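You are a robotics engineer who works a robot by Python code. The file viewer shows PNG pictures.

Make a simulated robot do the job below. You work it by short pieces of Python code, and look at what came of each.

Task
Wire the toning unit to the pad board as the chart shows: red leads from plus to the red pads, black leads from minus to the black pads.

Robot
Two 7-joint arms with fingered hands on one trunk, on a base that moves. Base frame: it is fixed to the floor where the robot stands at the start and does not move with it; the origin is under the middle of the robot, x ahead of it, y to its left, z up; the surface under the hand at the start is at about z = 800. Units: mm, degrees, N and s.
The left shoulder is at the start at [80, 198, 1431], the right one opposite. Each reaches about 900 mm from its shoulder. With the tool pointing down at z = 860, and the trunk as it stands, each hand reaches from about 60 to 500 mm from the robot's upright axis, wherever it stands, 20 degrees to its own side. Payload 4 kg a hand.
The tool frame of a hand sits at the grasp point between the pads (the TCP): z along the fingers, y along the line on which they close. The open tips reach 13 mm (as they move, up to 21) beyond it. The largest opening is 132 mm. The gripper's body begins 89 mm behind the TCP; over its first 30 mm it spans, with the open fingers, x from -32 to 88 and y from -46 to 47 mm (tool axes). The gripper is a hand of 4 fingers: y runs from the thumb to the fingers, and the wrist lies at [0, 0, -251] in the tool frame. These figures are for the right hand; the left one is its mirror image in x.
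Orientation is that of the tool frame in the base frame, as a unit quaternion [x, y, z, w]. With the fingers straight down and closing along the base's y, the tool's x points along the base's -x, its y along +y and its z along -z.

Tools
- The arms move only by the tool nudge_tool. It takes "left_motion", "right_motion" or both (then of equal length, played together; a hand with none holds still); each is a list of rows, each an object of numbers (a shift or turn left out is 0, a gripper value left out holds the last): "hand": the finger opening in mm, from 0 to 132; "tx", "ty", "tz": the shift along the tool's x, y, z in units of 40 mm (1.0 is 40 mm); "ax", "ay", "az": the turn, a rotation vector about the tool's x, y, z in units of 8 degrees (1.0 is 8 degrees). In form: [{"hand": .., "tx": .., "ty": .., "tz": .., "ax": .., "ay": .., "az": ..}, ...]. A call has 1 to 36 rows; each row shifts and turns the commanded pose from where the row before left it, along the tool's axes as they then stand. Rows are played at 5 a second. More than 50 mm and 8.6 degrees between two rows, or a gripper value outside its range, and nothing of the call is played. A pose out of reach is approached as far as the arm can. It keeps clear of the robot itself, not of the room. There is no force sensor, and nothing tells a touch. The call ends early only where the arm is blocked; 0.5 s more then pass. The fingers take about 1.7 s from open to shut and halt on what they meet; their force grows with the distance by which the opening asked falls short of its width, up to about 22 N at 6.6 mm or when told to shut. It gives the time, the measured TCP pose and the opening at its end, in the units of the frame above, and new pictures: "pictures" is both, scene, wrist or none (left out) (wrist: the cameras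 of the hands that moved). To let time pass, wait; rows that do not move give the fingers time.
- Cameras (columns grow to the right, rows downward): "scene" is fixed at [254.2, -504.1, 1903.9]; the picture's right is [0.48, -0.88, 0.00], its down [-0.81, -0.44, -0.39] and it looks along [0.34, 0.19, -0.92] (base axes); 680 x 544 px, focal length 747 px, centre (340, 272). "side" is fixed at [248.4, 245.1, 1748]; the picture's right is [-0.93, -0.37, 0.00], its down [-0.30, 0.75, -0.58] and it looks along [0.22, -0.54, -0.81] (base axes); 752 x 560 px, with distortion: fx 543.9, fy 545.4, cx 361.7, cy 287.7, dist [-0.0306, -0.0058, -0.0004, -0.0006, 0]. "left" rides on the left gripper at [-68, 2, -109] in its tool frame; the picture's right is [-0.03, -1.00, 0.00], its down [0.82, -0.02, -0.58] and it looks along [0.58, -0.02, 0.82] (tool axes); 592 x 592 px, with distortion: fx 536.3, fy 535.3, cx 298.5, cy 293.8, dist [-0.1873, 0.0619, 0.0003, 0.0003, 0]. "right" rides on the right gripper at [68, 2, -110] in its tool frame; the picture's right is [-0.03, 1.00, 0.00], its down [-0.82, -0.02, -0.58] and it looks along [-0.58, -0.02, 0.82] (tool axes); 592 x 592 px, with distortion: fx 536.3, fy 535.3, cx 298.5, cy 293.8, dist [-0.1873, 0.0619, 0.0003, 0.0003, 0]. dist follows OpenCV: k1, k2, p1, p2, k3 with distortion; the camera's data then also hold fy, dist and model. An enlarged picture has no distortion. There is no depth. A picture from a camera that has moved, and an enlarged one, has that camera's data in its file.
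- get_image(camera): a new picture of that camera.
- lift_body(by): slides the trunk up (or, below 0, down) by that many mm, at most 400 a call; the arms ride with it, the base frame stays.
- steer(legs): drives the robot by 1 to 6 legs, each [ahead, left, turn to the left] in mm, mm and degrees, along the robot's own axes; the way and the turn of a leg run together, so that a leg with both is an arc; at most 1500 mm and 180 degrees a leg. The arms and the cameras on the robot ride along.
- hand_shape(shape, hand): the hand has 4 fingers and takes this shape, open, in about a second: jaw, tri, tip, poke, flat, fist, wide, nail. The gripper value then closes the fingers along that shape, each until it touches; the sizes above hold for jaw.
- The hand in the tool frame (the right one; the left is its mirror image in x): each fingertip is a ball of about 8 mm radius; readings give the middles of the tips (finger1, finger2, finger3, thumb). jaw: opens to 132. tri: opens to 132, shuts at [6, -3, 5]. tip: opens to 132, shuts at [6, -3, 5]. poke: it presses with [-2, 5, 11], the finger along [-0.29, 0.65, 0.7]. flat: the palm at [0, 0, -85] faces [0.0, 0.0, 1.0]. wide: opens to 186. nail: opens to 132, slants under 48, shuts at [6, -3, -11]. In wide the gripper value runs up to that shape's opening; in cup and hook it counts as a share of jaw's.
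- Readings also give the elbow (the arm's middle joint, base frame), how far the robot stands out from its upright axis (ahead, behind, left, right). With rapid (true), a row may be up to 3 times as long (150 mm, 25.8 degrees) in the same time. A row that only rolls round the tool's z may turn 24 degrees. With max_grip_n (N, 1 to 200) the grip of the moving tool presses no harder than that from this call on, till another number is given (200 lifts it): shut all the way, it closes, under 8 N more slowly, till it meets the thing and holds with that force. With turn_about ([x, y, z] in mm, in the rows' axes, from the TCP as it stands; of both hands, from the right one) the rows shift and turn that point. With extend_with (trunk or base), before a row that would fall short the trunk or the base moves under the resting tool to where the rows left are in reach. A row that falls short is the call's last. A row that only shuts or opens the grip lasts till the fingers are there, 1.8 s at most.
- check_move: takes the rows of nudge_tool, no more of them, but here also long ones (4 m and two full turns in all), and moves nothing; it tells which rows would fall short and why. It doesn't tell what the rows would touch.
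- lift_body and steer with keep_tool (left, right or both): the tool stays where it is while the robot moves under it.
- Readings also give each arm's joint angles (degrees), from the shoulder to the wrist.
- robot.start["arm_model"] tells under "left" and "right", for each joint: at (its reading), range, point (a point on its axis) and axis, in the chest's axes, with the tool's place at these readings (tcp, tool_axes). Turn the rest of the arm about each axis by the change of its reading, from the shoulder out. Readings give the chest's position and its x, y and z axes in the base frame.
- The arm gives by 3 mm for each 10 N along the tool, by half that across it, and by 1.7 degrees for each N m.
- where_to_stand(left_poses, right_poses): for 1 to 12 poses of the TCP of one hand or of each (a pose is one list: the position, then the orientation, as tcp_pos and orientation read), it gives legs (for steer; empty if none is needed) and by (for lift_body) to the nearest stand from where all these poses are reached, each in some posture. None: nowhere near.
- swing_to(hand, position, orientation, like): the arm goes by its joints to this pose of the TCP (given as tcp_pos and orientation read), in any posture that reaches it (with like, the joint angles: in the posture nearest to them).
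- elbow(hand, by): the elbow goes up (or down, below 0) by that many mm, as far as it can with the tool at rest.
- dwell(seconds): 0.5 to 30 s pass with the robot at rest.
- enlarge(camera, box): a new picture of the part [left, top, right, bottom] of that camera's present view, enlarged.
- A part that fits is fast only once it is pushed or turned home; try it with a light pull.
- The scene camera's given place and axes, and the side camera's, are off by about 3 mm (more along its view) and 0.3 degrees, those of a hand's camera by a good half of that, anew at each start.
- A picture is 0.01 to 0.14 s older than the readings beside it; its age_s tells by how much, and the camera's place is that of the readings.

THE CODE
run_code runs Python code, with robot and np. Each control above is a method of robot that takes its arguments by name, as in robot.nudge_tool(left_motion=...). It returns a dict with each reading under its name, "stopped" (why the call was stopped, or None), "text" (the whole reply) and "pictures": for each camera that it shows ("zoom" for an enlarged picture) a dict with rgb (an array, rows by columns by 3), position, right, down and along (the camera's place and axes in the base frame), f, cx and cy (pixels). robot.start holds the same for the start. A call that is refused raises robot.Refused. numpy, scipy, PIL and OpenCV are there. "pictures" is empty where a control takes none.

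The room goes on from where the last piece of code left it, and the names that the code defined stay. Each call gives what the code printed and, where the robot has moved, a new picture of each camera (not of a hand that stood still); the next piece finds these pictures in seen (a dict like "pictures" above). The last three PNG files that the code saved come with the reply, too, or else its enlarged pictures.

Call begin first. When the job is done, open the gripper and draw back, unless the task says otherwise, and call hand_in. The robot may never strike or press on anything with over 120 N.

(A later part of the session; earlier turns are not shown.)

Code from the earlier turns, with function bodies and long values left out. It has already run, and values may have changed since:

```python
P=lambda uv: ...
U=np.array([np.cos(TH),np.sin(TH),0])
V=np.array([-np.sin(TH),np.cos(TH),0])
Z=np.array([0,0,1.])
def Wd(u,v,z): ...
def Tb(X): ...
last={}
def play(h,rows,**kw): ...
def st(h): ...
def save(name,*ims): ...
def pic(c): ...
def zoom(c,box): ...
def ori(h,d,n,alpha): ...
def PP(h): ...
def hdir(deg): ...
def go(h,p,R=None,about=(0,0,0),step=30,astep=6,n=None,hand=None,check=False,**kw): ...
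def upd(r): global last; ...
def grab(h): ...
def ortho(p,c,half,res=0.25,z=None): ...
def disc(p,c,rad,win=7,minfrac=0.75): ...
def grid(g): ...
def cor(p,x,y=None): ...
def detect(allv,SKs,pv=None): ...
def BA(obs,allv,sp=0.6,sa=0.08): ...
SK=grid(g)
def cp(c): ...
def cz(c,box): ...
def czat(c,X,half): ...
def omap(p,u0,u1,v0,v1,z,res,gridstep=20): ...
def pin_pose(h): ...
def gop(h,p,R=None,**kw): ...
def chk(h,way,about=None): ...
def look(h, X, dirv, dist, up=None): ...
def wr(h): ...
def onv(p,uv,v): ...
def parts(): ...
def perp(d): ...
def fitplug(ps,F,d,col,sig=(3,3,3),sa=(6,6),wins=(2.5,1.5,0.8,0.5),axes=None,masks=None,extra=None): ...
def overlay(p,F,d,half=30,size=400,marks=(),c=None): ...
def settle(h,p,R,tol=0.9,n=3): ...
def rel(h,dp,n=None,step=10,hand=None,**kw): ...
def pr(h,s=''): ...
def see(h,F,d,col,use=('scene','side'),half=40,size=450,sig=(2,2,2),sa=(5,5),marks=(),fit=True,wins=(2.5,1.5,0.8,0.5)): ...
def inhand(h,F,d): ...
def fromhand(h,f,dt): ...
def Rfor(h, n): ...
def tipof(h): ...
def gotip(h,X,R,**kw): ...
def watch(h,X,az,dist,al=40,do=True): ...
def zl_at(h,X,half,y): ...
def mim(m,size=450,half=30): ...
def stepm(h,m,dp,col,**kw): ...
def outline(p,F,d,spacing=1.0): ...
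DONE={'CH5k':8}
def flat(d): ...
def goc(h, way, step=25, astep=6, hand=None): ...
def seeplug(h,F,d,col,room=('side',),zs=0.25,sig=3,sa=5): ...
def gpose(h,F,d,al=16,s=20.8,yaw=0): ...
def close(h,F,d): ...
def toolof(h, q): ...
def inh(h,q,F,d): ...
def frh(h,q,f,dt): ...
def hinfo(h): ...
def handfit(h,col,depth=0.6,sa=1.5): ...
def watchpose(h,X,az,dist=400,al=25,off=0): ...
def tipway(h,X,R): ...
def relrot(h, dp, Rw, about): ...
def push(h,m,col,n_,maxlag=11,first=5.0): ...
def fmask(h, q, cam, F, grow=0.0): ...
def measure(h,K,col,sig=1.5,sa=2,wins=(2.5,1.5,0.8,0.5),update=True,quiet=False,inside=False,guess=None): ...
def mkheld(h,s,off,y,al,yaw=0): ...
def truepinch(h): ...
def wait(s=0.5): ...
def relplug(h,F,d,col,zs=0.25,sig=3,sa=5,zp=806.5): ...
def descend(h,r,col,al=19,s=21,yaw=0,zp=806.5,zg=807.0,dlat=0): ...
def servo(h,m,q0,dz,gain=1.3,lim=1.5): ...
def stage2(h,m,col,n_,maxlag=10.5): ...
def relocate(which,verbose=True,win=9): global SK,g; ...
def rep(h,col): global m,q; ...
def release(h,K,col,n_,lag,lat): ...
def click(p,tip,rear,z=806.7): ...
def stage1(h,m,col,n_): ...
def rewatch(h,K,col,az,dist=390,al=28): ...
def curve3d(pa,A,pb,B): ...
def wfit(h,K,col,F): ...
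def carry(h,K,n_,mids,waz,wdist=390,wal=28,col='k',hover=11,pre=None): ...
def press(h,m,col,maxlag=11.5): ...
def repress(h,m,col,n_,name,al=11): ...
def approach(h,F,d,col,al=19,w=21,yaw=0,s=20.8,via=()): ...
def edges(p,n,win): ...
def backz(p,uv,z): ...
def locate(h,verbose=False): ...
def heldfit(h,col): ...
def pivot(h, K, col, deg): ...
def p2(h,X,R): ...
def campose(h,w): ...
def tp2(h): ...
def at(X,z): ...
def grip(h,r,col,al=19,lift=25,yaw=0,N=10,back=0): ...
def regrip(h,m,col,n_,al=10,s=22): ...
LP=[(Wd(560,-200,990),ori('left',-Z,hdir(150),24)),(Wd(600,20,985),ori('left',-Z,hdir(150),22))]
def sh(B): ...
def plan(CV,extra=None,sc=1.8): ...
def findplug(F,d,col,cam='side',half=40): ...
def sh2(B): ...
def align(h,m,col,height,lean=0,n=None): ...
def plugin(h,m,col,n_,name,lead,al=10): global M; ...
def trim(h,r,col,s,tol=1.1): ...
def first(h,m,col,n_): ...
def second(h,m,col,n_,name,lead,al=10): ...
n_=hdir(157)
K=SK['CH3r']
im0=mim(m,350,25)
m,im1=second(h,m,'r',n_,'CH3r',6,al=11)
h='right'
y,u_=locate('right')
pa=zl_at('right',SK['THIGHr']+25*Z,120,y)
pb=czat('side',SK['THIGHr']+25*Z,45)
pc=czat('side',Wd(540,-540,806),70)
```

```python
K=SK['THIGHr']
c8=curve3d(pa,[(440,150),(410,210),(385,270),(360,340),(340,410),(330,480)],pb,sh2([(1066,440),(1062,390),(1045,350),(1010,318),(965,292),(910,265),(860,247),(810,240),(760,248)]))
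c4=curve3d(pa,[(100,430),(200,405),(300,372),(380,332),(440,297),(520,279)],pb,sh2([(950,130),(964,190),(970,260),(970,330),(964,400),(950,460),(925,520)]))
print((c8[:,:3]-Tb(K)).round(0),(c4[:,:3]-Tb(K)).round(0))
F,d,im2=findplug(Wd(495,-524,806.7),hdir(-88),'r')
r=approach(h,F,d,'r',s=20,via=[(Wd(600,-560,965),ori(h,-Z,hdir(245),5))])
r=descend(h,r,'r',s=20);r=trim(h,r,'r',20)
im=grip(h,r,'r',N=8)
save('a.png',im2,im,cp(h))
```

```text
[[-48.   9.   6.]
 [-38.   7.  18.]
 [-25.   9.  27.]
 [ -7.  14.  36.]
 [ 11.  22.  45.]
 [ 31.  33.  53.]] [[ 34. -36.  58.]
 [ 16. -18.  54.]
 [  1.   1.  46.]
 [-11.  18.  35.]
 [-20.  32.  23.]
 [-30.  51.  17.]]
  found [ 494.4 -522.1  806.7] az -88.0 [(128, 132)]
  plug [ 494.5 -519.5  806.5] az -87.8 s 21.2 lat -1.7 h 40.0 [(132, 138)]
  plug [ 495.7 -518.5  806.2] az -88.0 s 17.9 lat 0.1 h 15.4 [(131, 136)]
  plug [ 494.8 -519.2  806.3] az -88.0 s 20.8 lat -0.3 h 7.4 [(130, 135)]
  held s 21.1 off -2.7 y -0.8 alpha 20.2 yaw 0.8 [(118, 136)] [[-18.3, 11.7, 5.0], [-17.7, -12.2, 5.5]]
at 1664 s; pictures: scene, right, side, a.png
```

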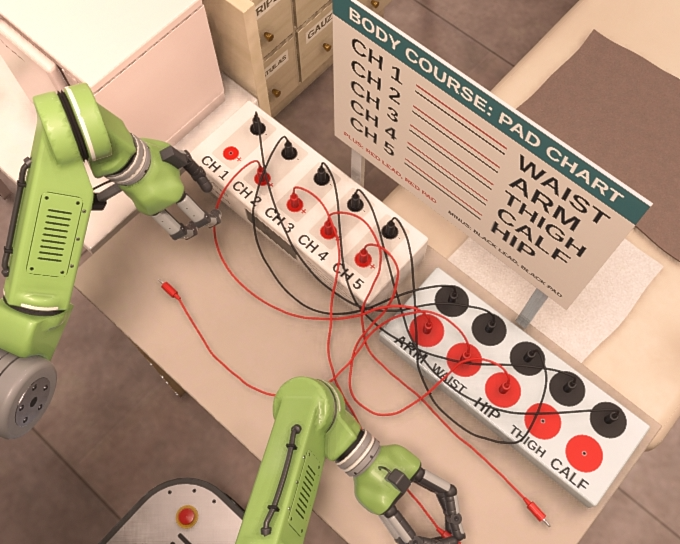

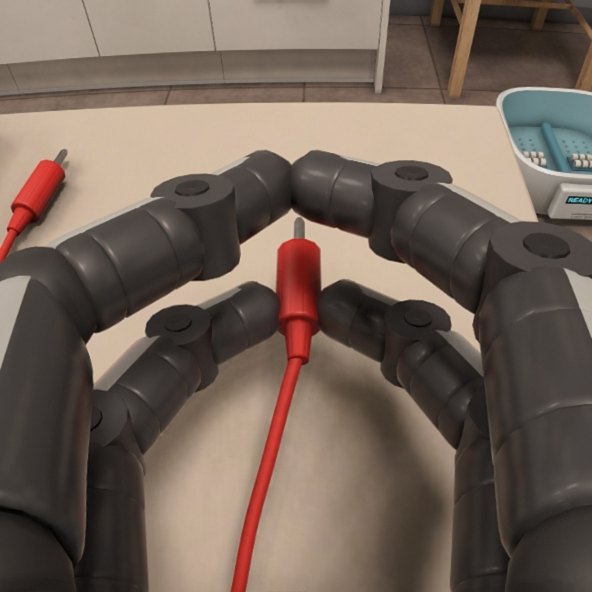

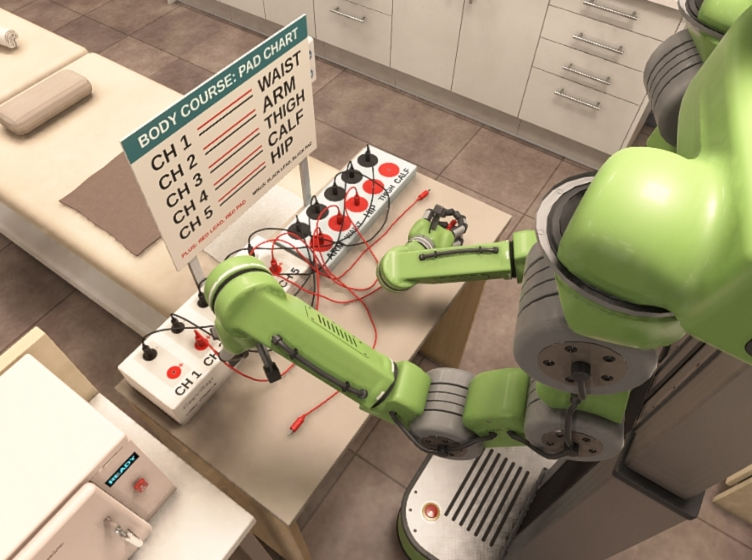

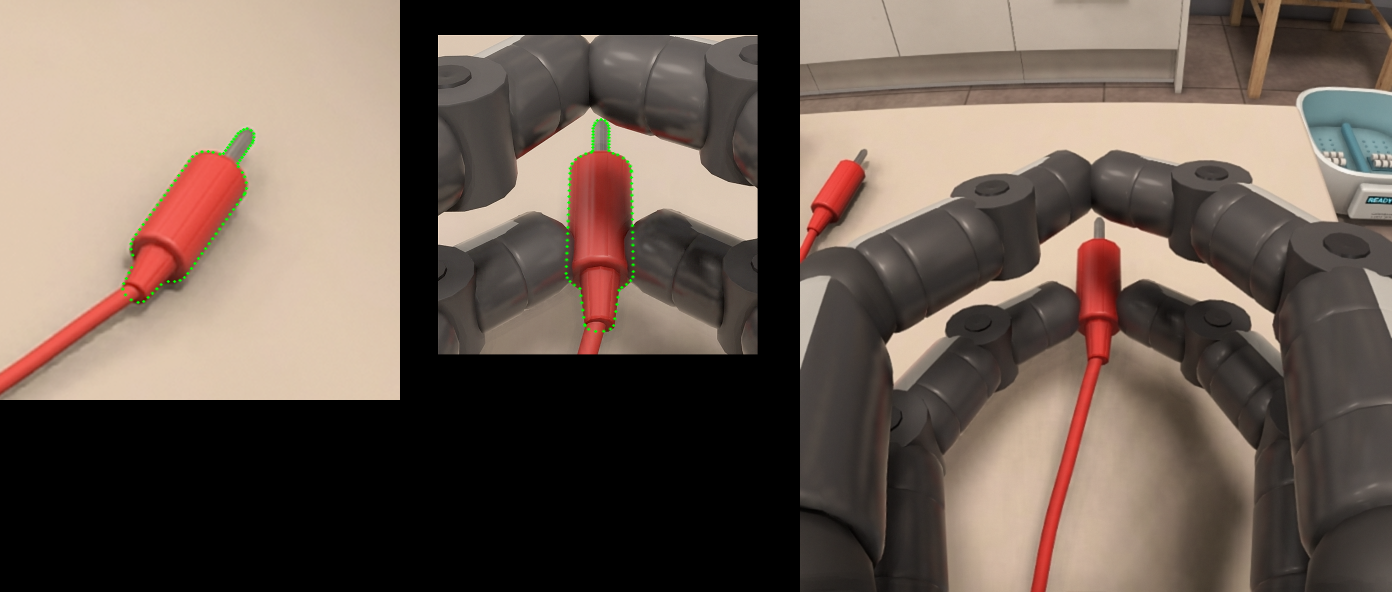

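```python
n_=hdir(220);Rn=Rfor(h,n_)
q,Rg=pin_pose(h)
goc(h,[(q+45*Z+25*U+15*V,Rg),(Wd(600,-500,915),Rfor(h,hdir(250))),tipway(h,K+60*Z+40*hdir(240),Rn)],step=20,astep=5)
goc('left',[(Wd(540,-200,1000),ori('left',-Z,hdir(150),24)),watchpose('left',K+15*Z,158,400,al=25)],hand=132);wait()
goc(h,[tipway(h,K+35*Z+27*hdir(248),Rn),tipway(h,K+10*Z+24*hdir(250),Rn)],step=8);wait()
im0=czat('left',K+25*Z,90)
goc(h,[tipway(h,K+10*Z,Rn)],step=4);wait()
m=measure(h,K,'r',sig=2,wins=(3.5,2.5,1.5,0.8,0.5))
save('a.png',im0,czat('left',K+25*Z,90));save('b.png',mim(m,400,30))
```

```text
tip [-0.9 -1.3  9.5] tilt [-0.  -0.2] [(110, 134), (64, 142)] discs 4 5 | byhand [-0.9 -1.3  9.5] s 21.0 off -2.9 y -0.8 alpha 20.3 yaw 0.8
at 1681 s; pictures: scene, right, left, side, a.png, b.png
```

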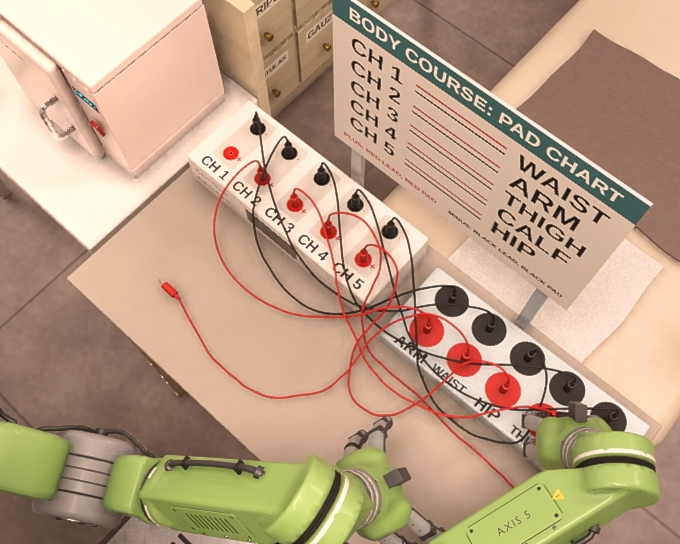

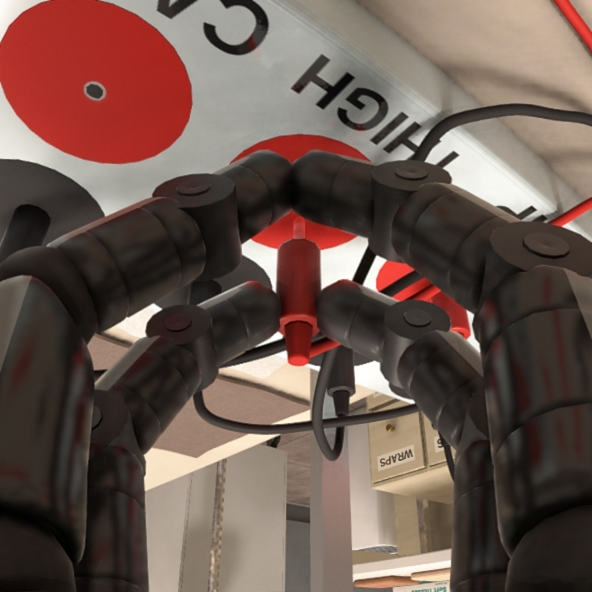

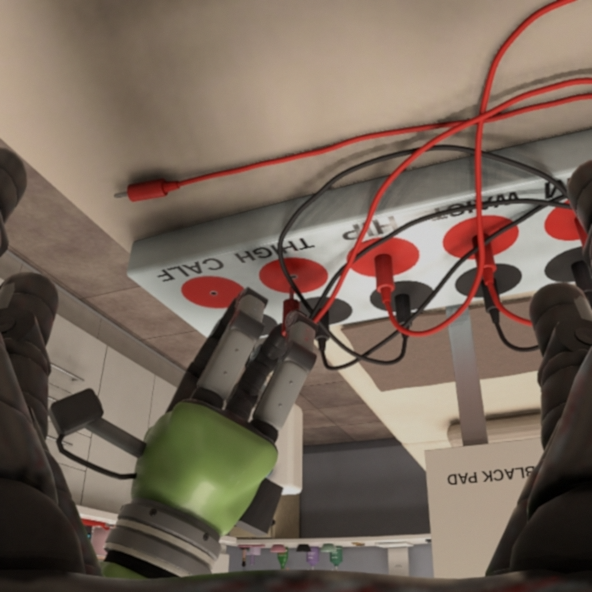

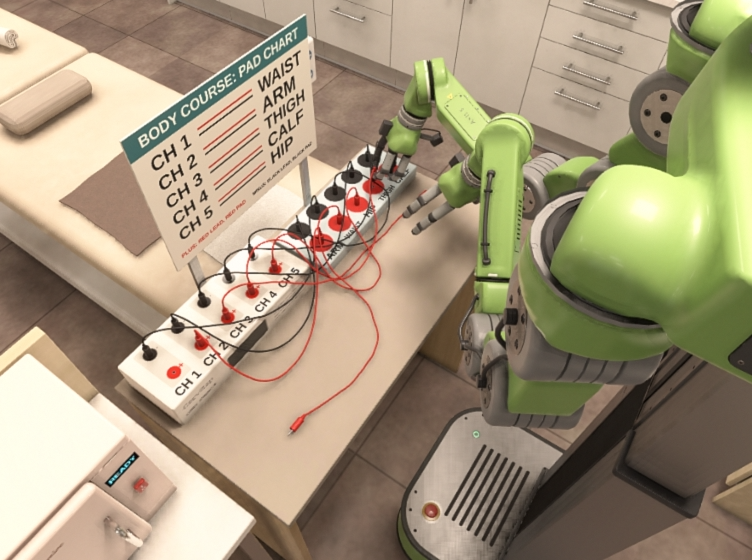

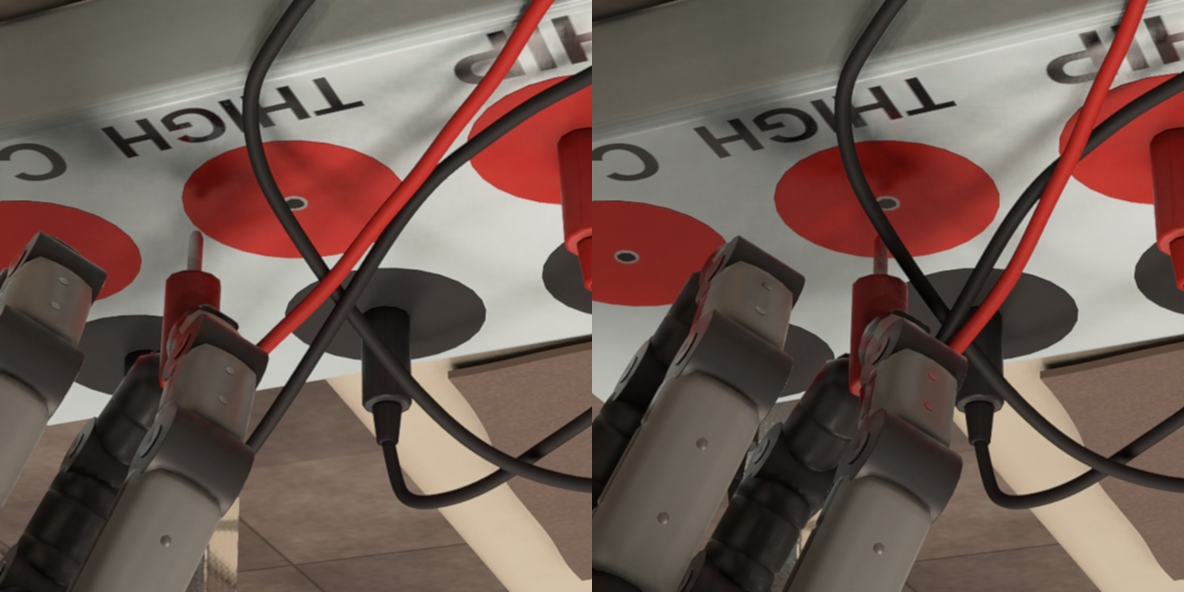

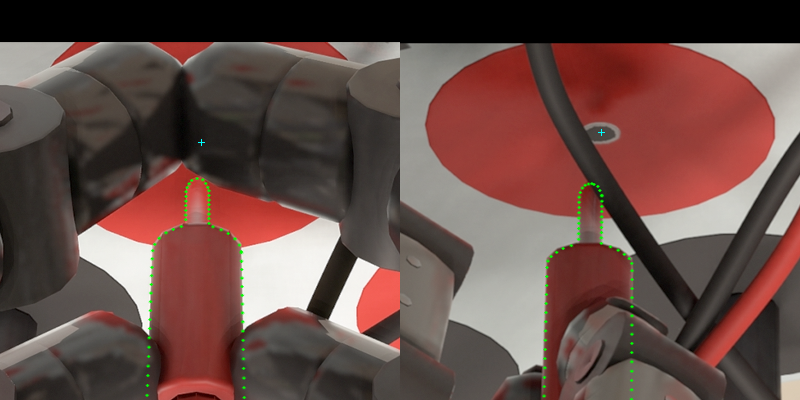

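```python
m,im=first(h,m,'r',n_)
save('a.png',im,mim(m,350,30));save('b.png',czat('left',K+25*Z,90),czat('side',K+25*Z,45))
```

```text
tip [-0.6 -0.5  3.7] tilt [0.1 0.1] [(94, 134), (43, 143)] discs 5 5 | byhand [-0.6 -0.5  3.7] s 21.0 off -2.8 y -0.8 alpha 19.9 yaw 0.9
  tip [0.6 0.1 3.4] tilt [0.2 0.2] [(98, 134), (42, 143)] discs 5 5 | byhand [0.6 0.1 3.4] s 20.9 off -2.7 y -0.8 alpha 19.8 yaw 0.9
  s1 depth -2.3 lag 0.7 [-0.4  0.9];  s1 depth -4.4 lag 1.6 [-0.3 -0.2];  s1 depth -7.3 lag 1.7 [-0.1  0.3];
  tip [-0.  -0.  -6.7] tilt [0.4 0.2] [(44, 106), (22, 112)] discs 3 7 | byhand [ 0.   0.3 -7.3] s 20.9 off -2.7 y -0.8 alpha 19.8 yaw 0.9
at 1688 s; pictures: scene, right, side, a.png, b.png
```

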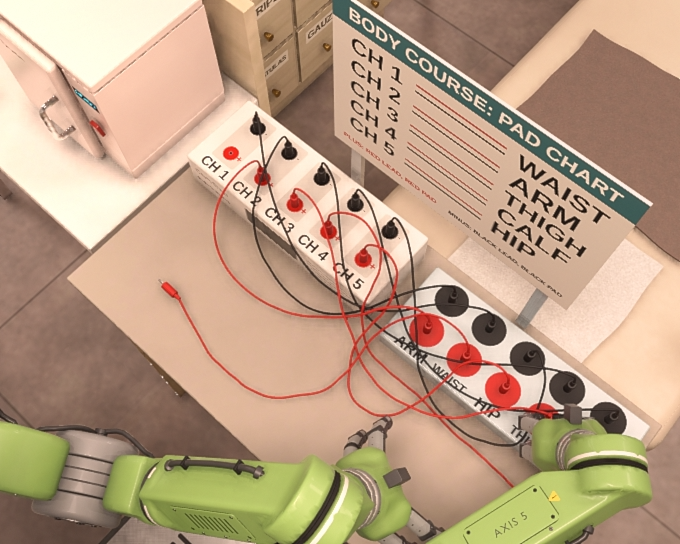

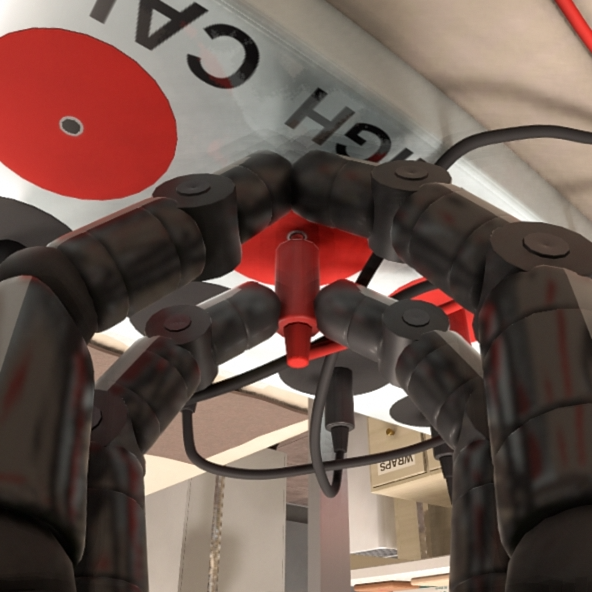

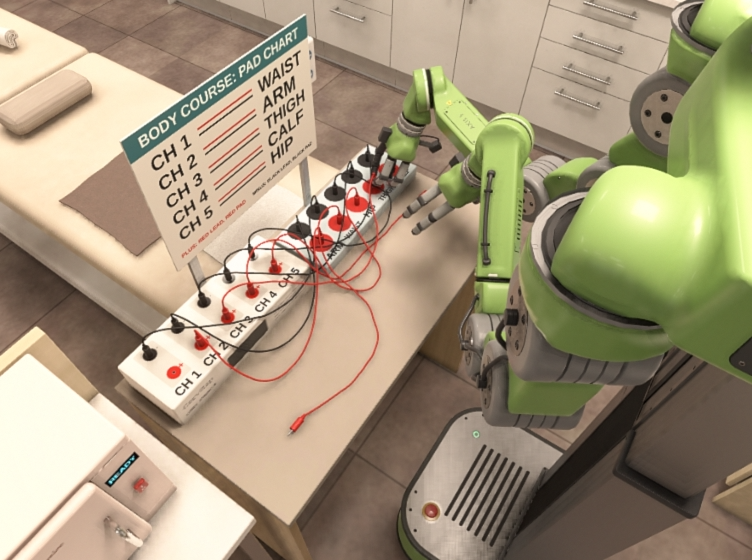

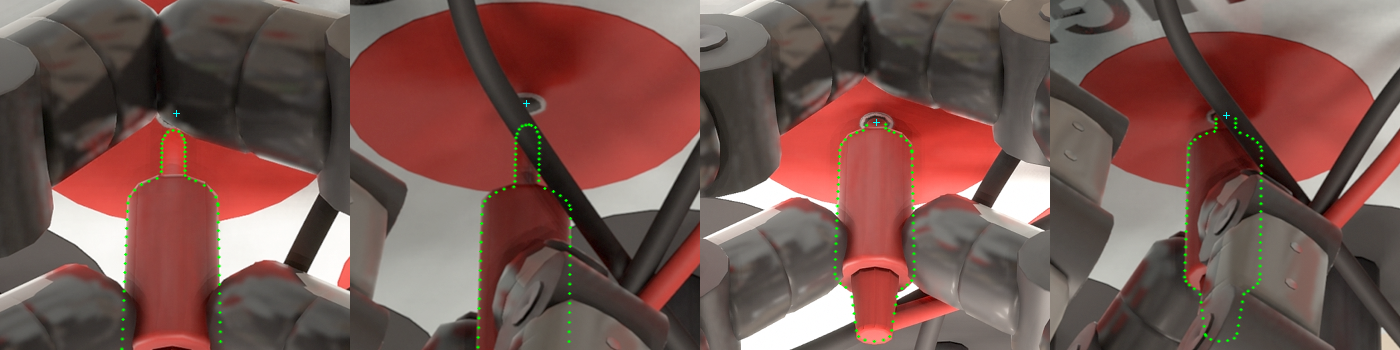

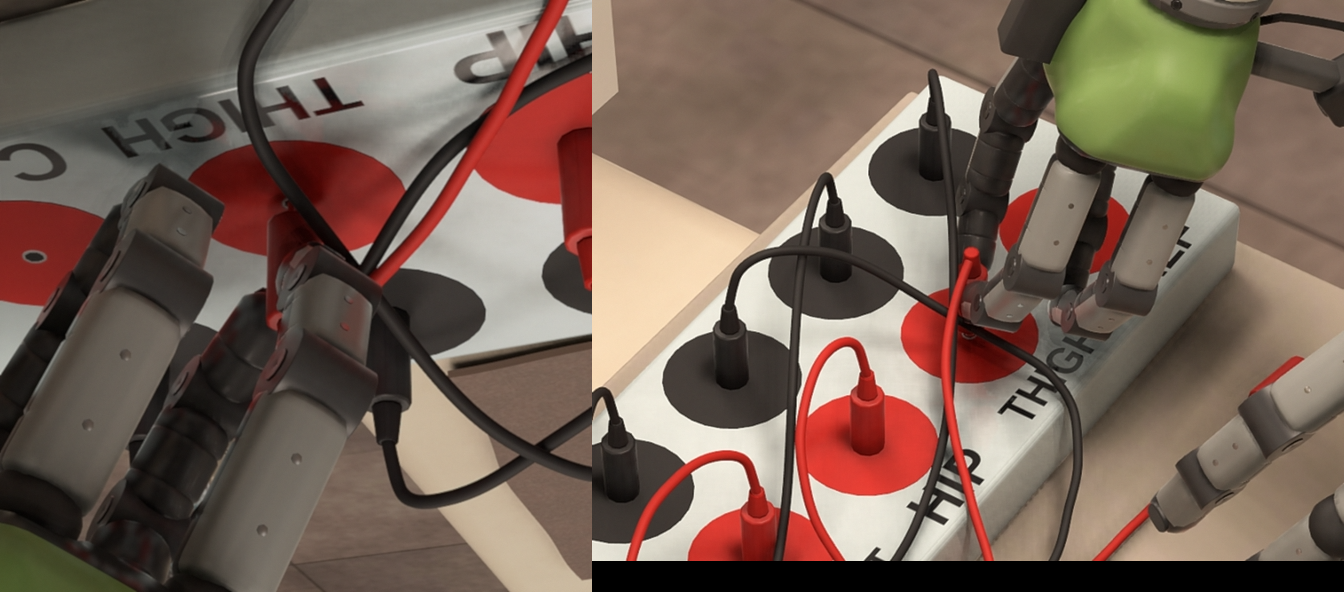

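```python
m=regrip(h,m,'r',n_,10)
save('a.png',mim(m,450,30));save('b.png',czat('left',K+25*Z,90),czat('side',K+25*Z,45));print(last['right_fingertips'])
```

```text
regrip: tilt free [ 0.1 -0.5] gripped [0.5 1.2] now [1.6 0.5] depth -5.8 [(30, 97), (69, 114)]
[[18.0, 6.3, 6.4], [-17.9, 10.7, 5.2], [-18.1, -10.1, 5.2], [19.0, -3.1, 5.8]]
at 1697 s; pictures: scene, right, side, a.png, b.png
```

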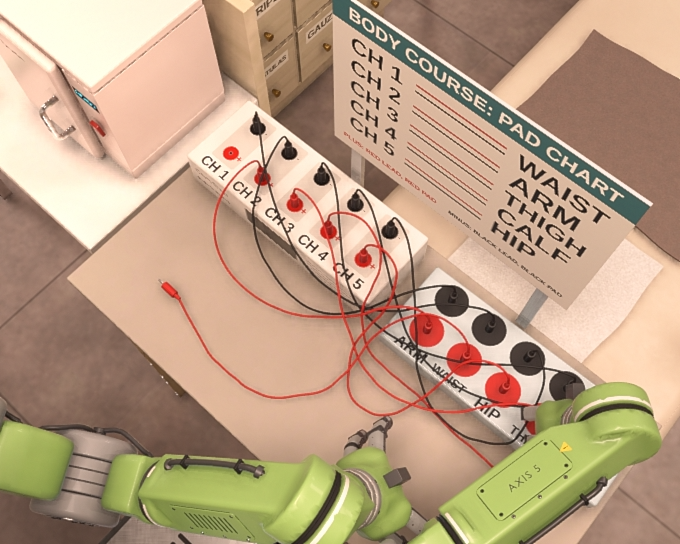

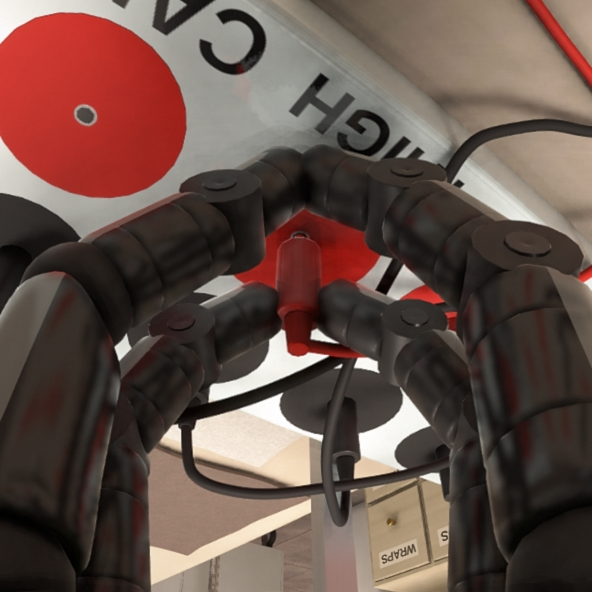

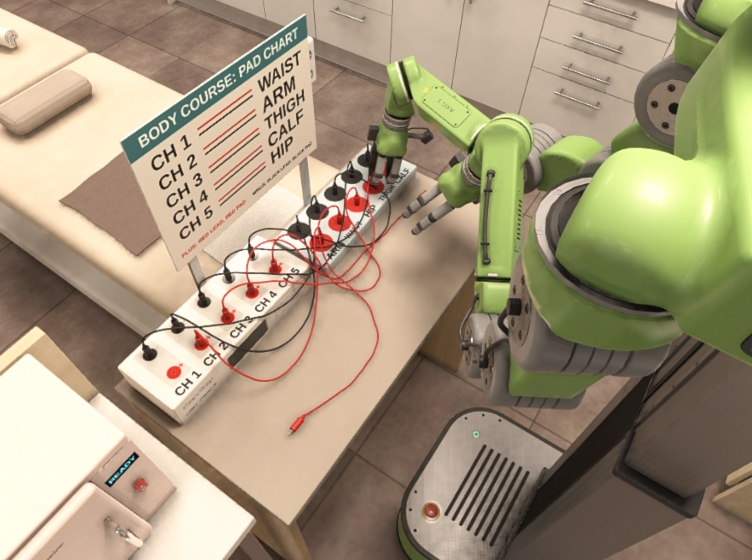

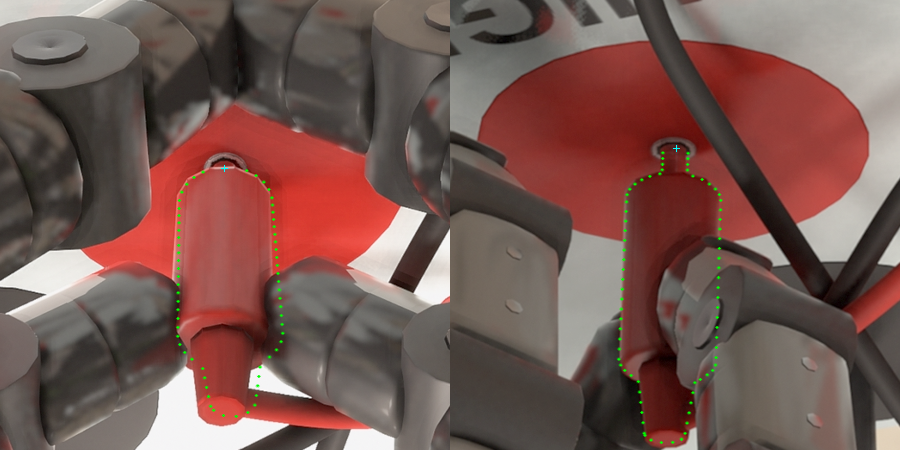

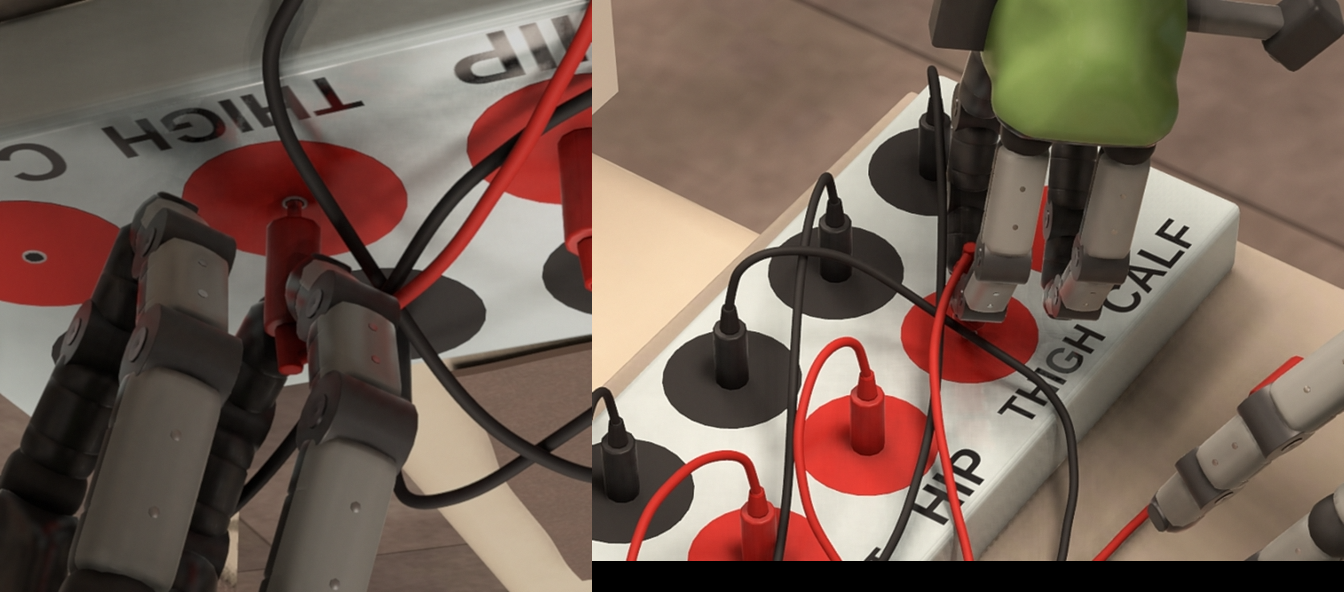

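```python
best=None
for dv in (0,-0.03,-0.05):
    d0=-Z-dv*hdir(130);d0/=np.linalg.norm(d0)
    mm=measure(h,K,'r',inside=True,guess=(K+7*Z,d0),sa=3,wins=(2,1.2,0.8,0.5))
    sc=mm['info'][0][0]+mm['info'][1][0]
    if best is None or sc>best[0]: best=(sc,mm)
m=best[1];print(Tb(truepinch(h)-K),locate(h)[1])
save('a.png',mim(m,450,30))
```

```text
tip [-0.1 -0.  -5.7] tilt [-0.1  1.2] [(40, 97), (68, 114)] discs 4 8 | byhand [-0.4  0.6 -6.6] s 22.0 off -0.0 y 0.0 alpha 10.0 yaw 0.0
  tip [-0.1 -0.  -5.7] tilt [-0.2  1.2] [(30, 97), (66, 114)] discs 4 8 | byhand [-0.4  0.6 -6.6] s 22.0 off -0.0 y 0.0 alpha 10.0 yaw 0.0
  tip [-0.1 -0.  -5.7] tilt [-0.2  1.3] [(34, 97), (69, 115)] discs 4 8 | byhand [-0.4  0.6 -6.6] s 22.0 off -0.0 y 0.0 alpha 10.0 yaw 0.0
[-0.1  0.4 28.7] ['WAISTk', 'HIPk', 'THIGHk', 'CALFr']
at 1697 s; pictures: a.png
```

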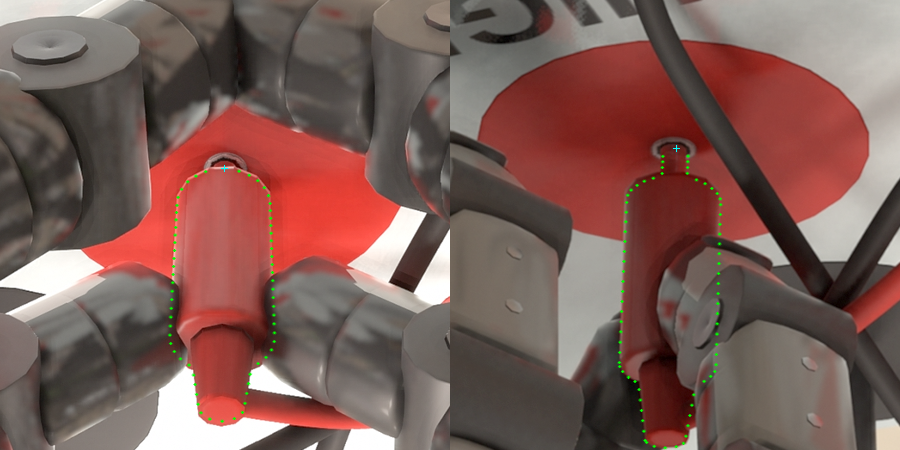

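```python
m=press(h,m,'r');m=release(h,K,'r',n_,m['lag'],m['lat']);save('a.png',mim(m,400,30));relocate('board');DONE['THIGHr']=(6,round(float(m['e'][2]),1))
```

```text
lag/hand/depth/tilt 2.0/-6.7/-6.0/1.0 3.8/-7.9/-6.9/1.5 4.7/-9.0/-7.5/2.0 5.8/-9.9/-8.4/1.5 7.0/-10.6/-9.0/1.5 5.2/-14.1/-12.9/0.5 6.8/-14.5/-12.9/0.5 8.2/-14.7/-12.8/0.4 9.5/-15.0/-12.9/0.2 10.9/-15.2/-12.8/0.2
  tip [ -0.   -0.  -13.2] tilt [0.3 0.3] [(57, 99), (25, 102)] discs 7 8 | byhand [-18.3 -13.   -2.7] s 22.0 off -0.0 y 0.0 alpha 10.0 yaw 0.0
  board moved [0.01, -0.01, 0.01] n 28 rms 0.02
at 1710 s; pictures: scene, right, side, a.png
```

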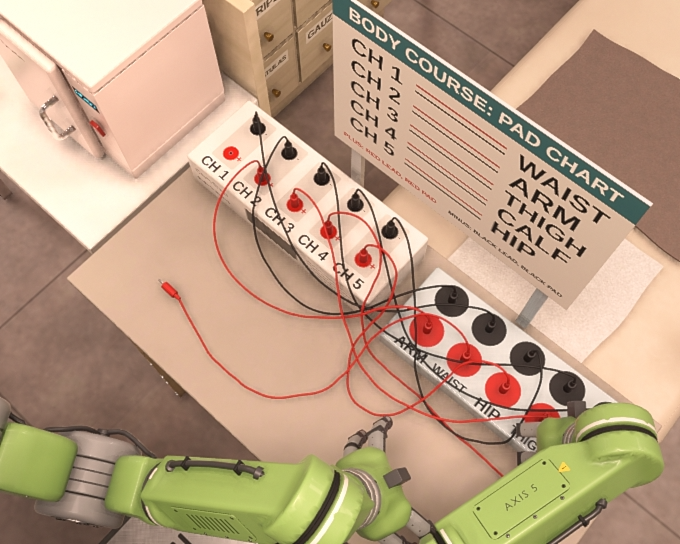

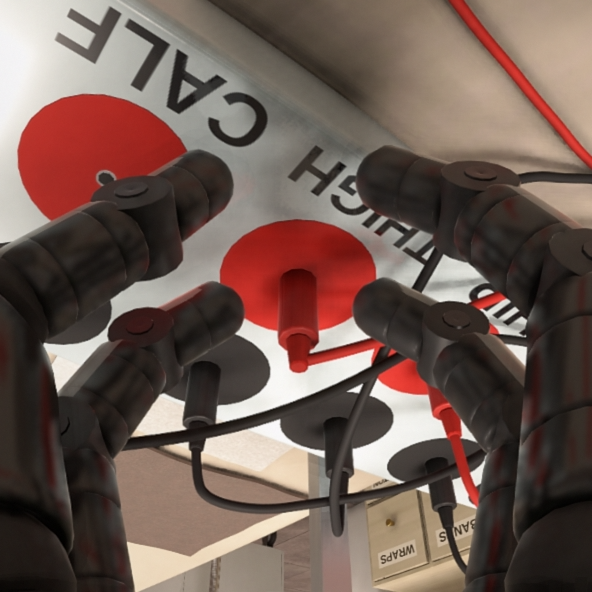

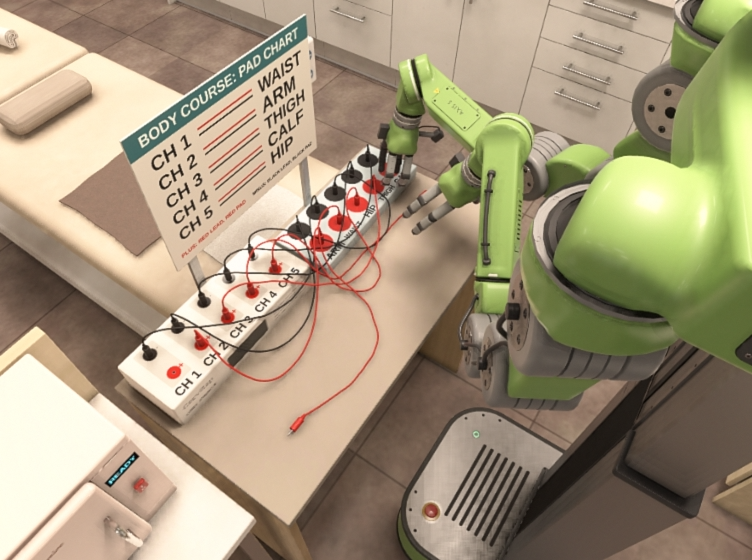

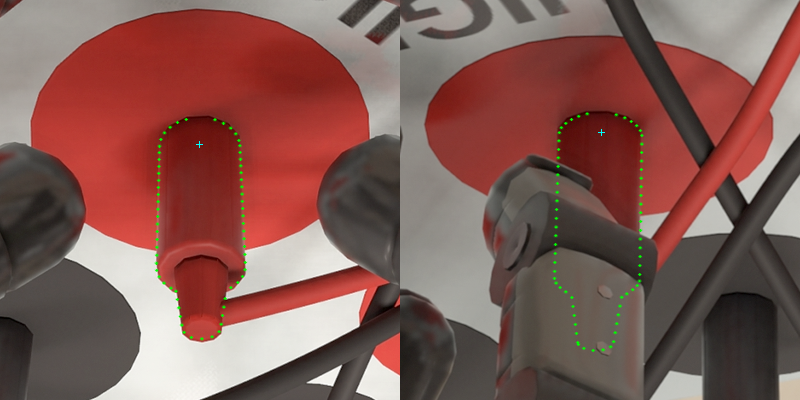

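```python
rel(h,30*n_+65*Z,step=15)
goc('left',LP)
F,d,im2=findplug(Wd(605,-591,806.7),hdir(-97),'r')
r=approach(h,F,d,'r',s=18,yaw=22,via=[(Wd(620,-570,960),ori(h,-Z,hdir(245),5))])
save('a.png',im2,r['im'],cp(h))
G,Rg=gpose(h,r['F'],r['d'],al=19,s=18,yaw=22);p=G-Rg@PP(h)
print([Tb(p+Rg@np.array(x)).round(0).tolist() for x in ([-18,-56,-38],[-18,-45,-20],[-18,-48,-85],[18,-56,-38])])
```

```text
found [ 604.9 -590.1  806.7] az -98.7 [(130, 134)]
  plug [ 604.8 -587.7  806.5] az -98.5 s 13.5 lat 0.2 h 37.3 [(135, 144)]
[[652.0, -517.0, 821.0], [646.0, -536.0, 816.0], [634.0, -476.0, 837.0], [655.0, -529.0, 856.0]]
at 1722 s; pictures: scene, right, left, side, a.png
```

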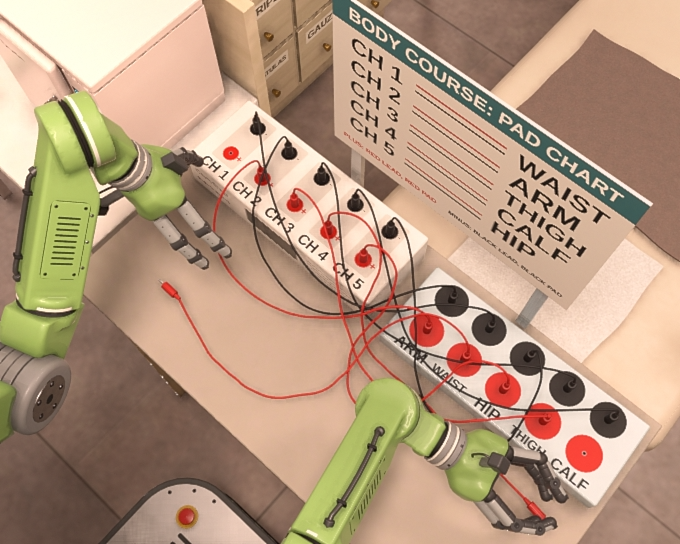

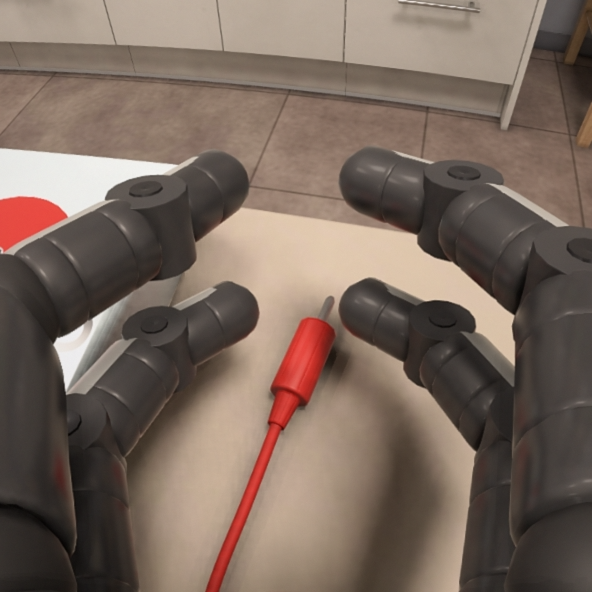

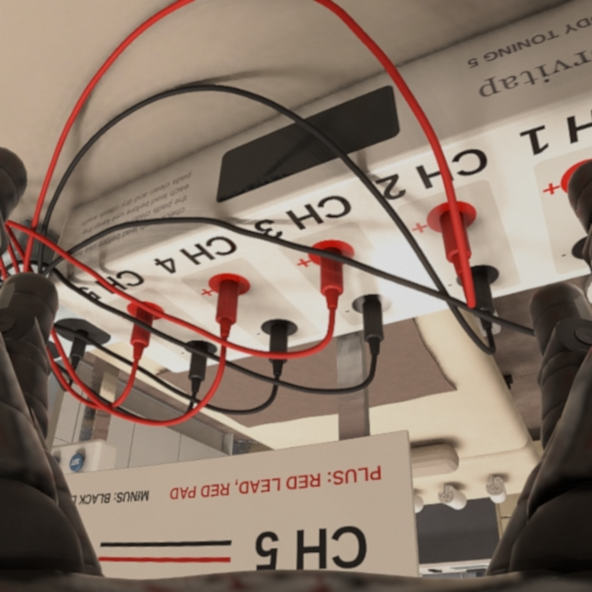

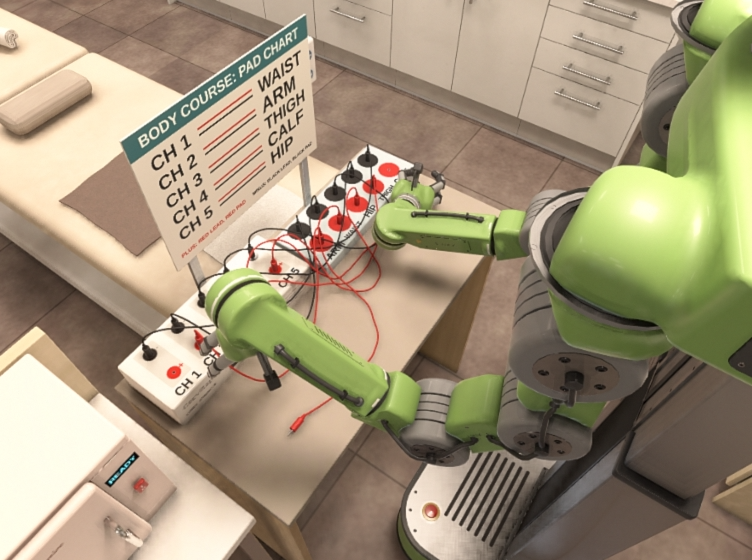

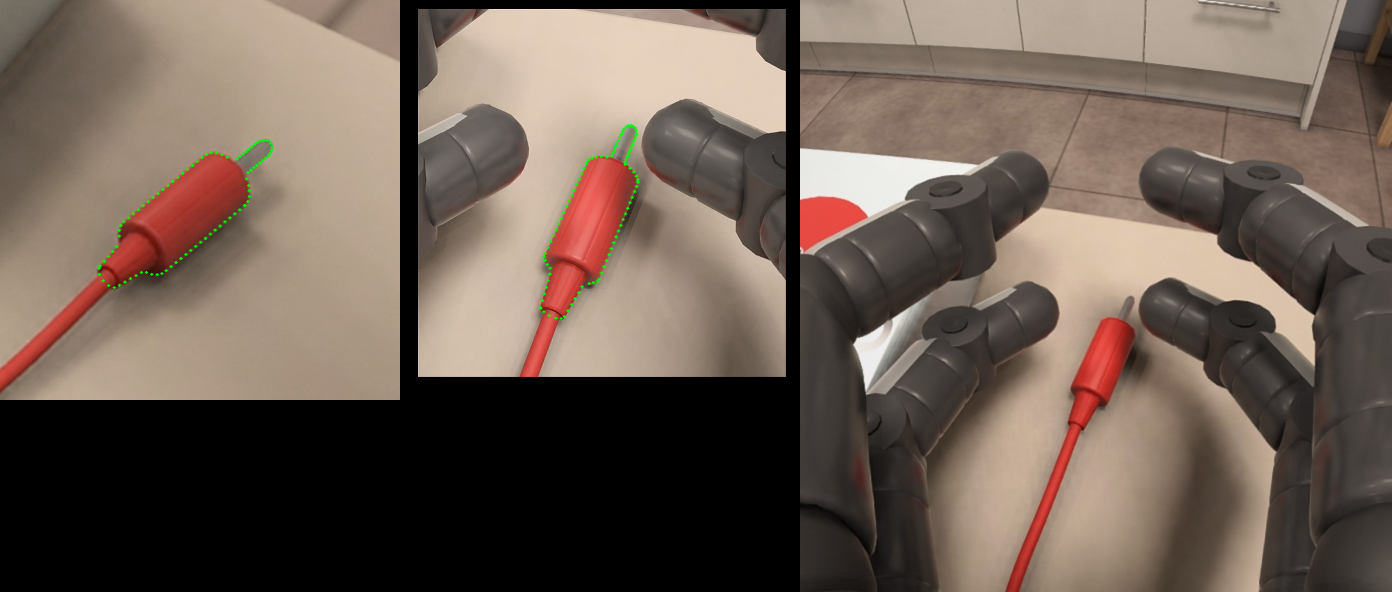

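```python
r=descend(h,r,'r',s=18,yaw=22,dlat=-1.0);r=trim(h,r,'r',18)
im0=r['im']
im=grip(h,r,'r',N=8,lift=12,back=-10*U,yaw=5)
save('a.png',im0,im,cp(h))
```

```text
plug [ 604.2 -586.1  806.4] az -98.5 s 18.3 lat 0.4 h 17.7 [(133, 139)]
  plug [ 604.6 -587.4  806.8] az -98.6 s 18.9 lat 1.4 h 8.6 [(127, 138)]
  held s 19.0 off -2.6 y 2.0 alpha 20.2 yaw 7.3 [(99, 136)] [[-17.9, 13.8, 5.1], [-18.3, -12.4, 3.8]]
at 1730 s; pictures: scene, right, side, a.png
```

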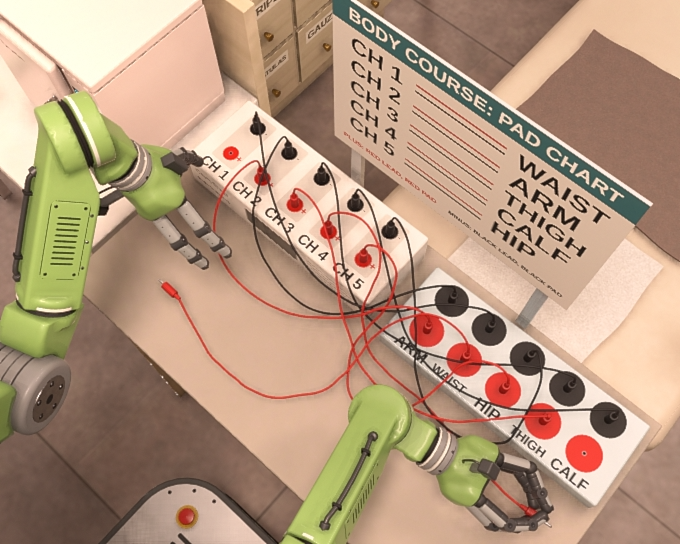

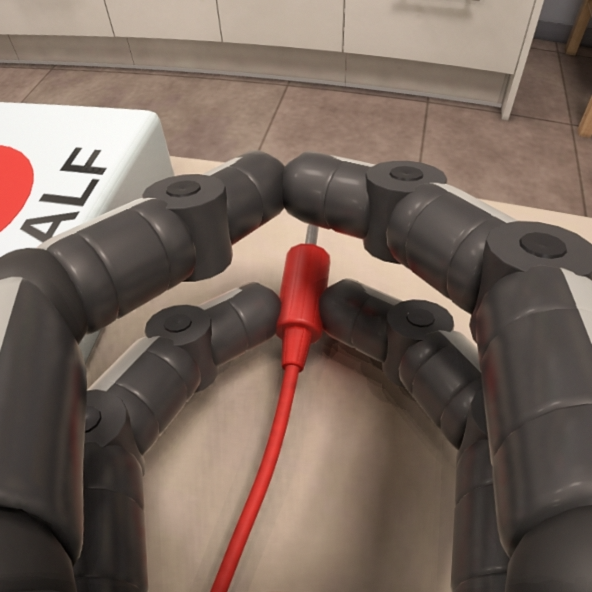

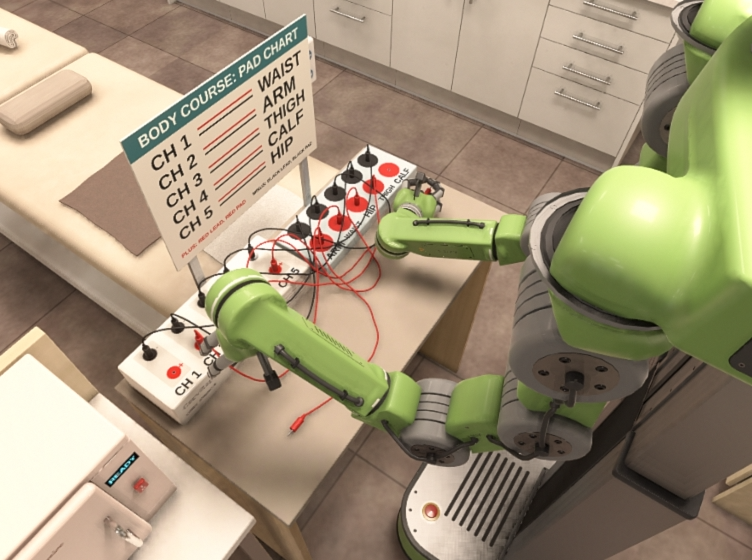

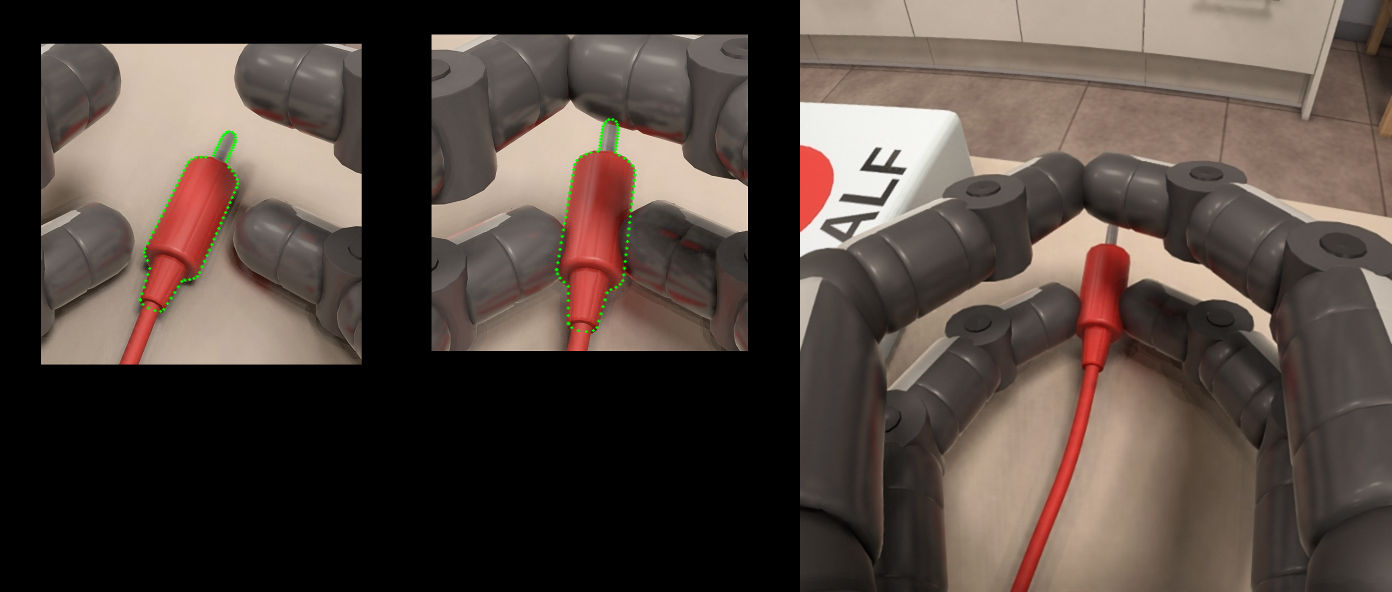

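```python
n_=hdir(215);K=SK['CALFr']
q,Rg=pin_pose(h)
goc(h,[(q+50*Z+25*V,Rg),(Wd(630,-545,910),Rfor(h,hdir(250))),tipway(h,K+40*Z+25*n_,Rfor(h,n_))],step=20,astep=5)
goc('left',[(Wd(540,-200,1000),ori('left',-Z,hdir(150),24)),watchpose('left',K+15*Z,150,430,al=26)],hand=132);wait()
goc(h,[tipway(h,K+22*Z+5*n_,Rfor(h,n_)),tipway(h,K+12*Z,Rfor(h,n_))],step=8);wait()
m=measure(h,K,'r',sig=2,sa=3,wins=(3.5,2.5,1.5,0.8,0.5))
save('a.png',mim(m,400,30))
```

```text
tip [-3.  -4.3 13.5] tilt [-0.6 -8.5] [(106, 139), (61, 141)] discs 2 6 | byhand [-3.  -4.3 13.5] s 18.4 off -3.1 y -0.5 alpha 25.4 yaw 0.4
at 1745 s; pictures: scene, right, left, side, a.png
```

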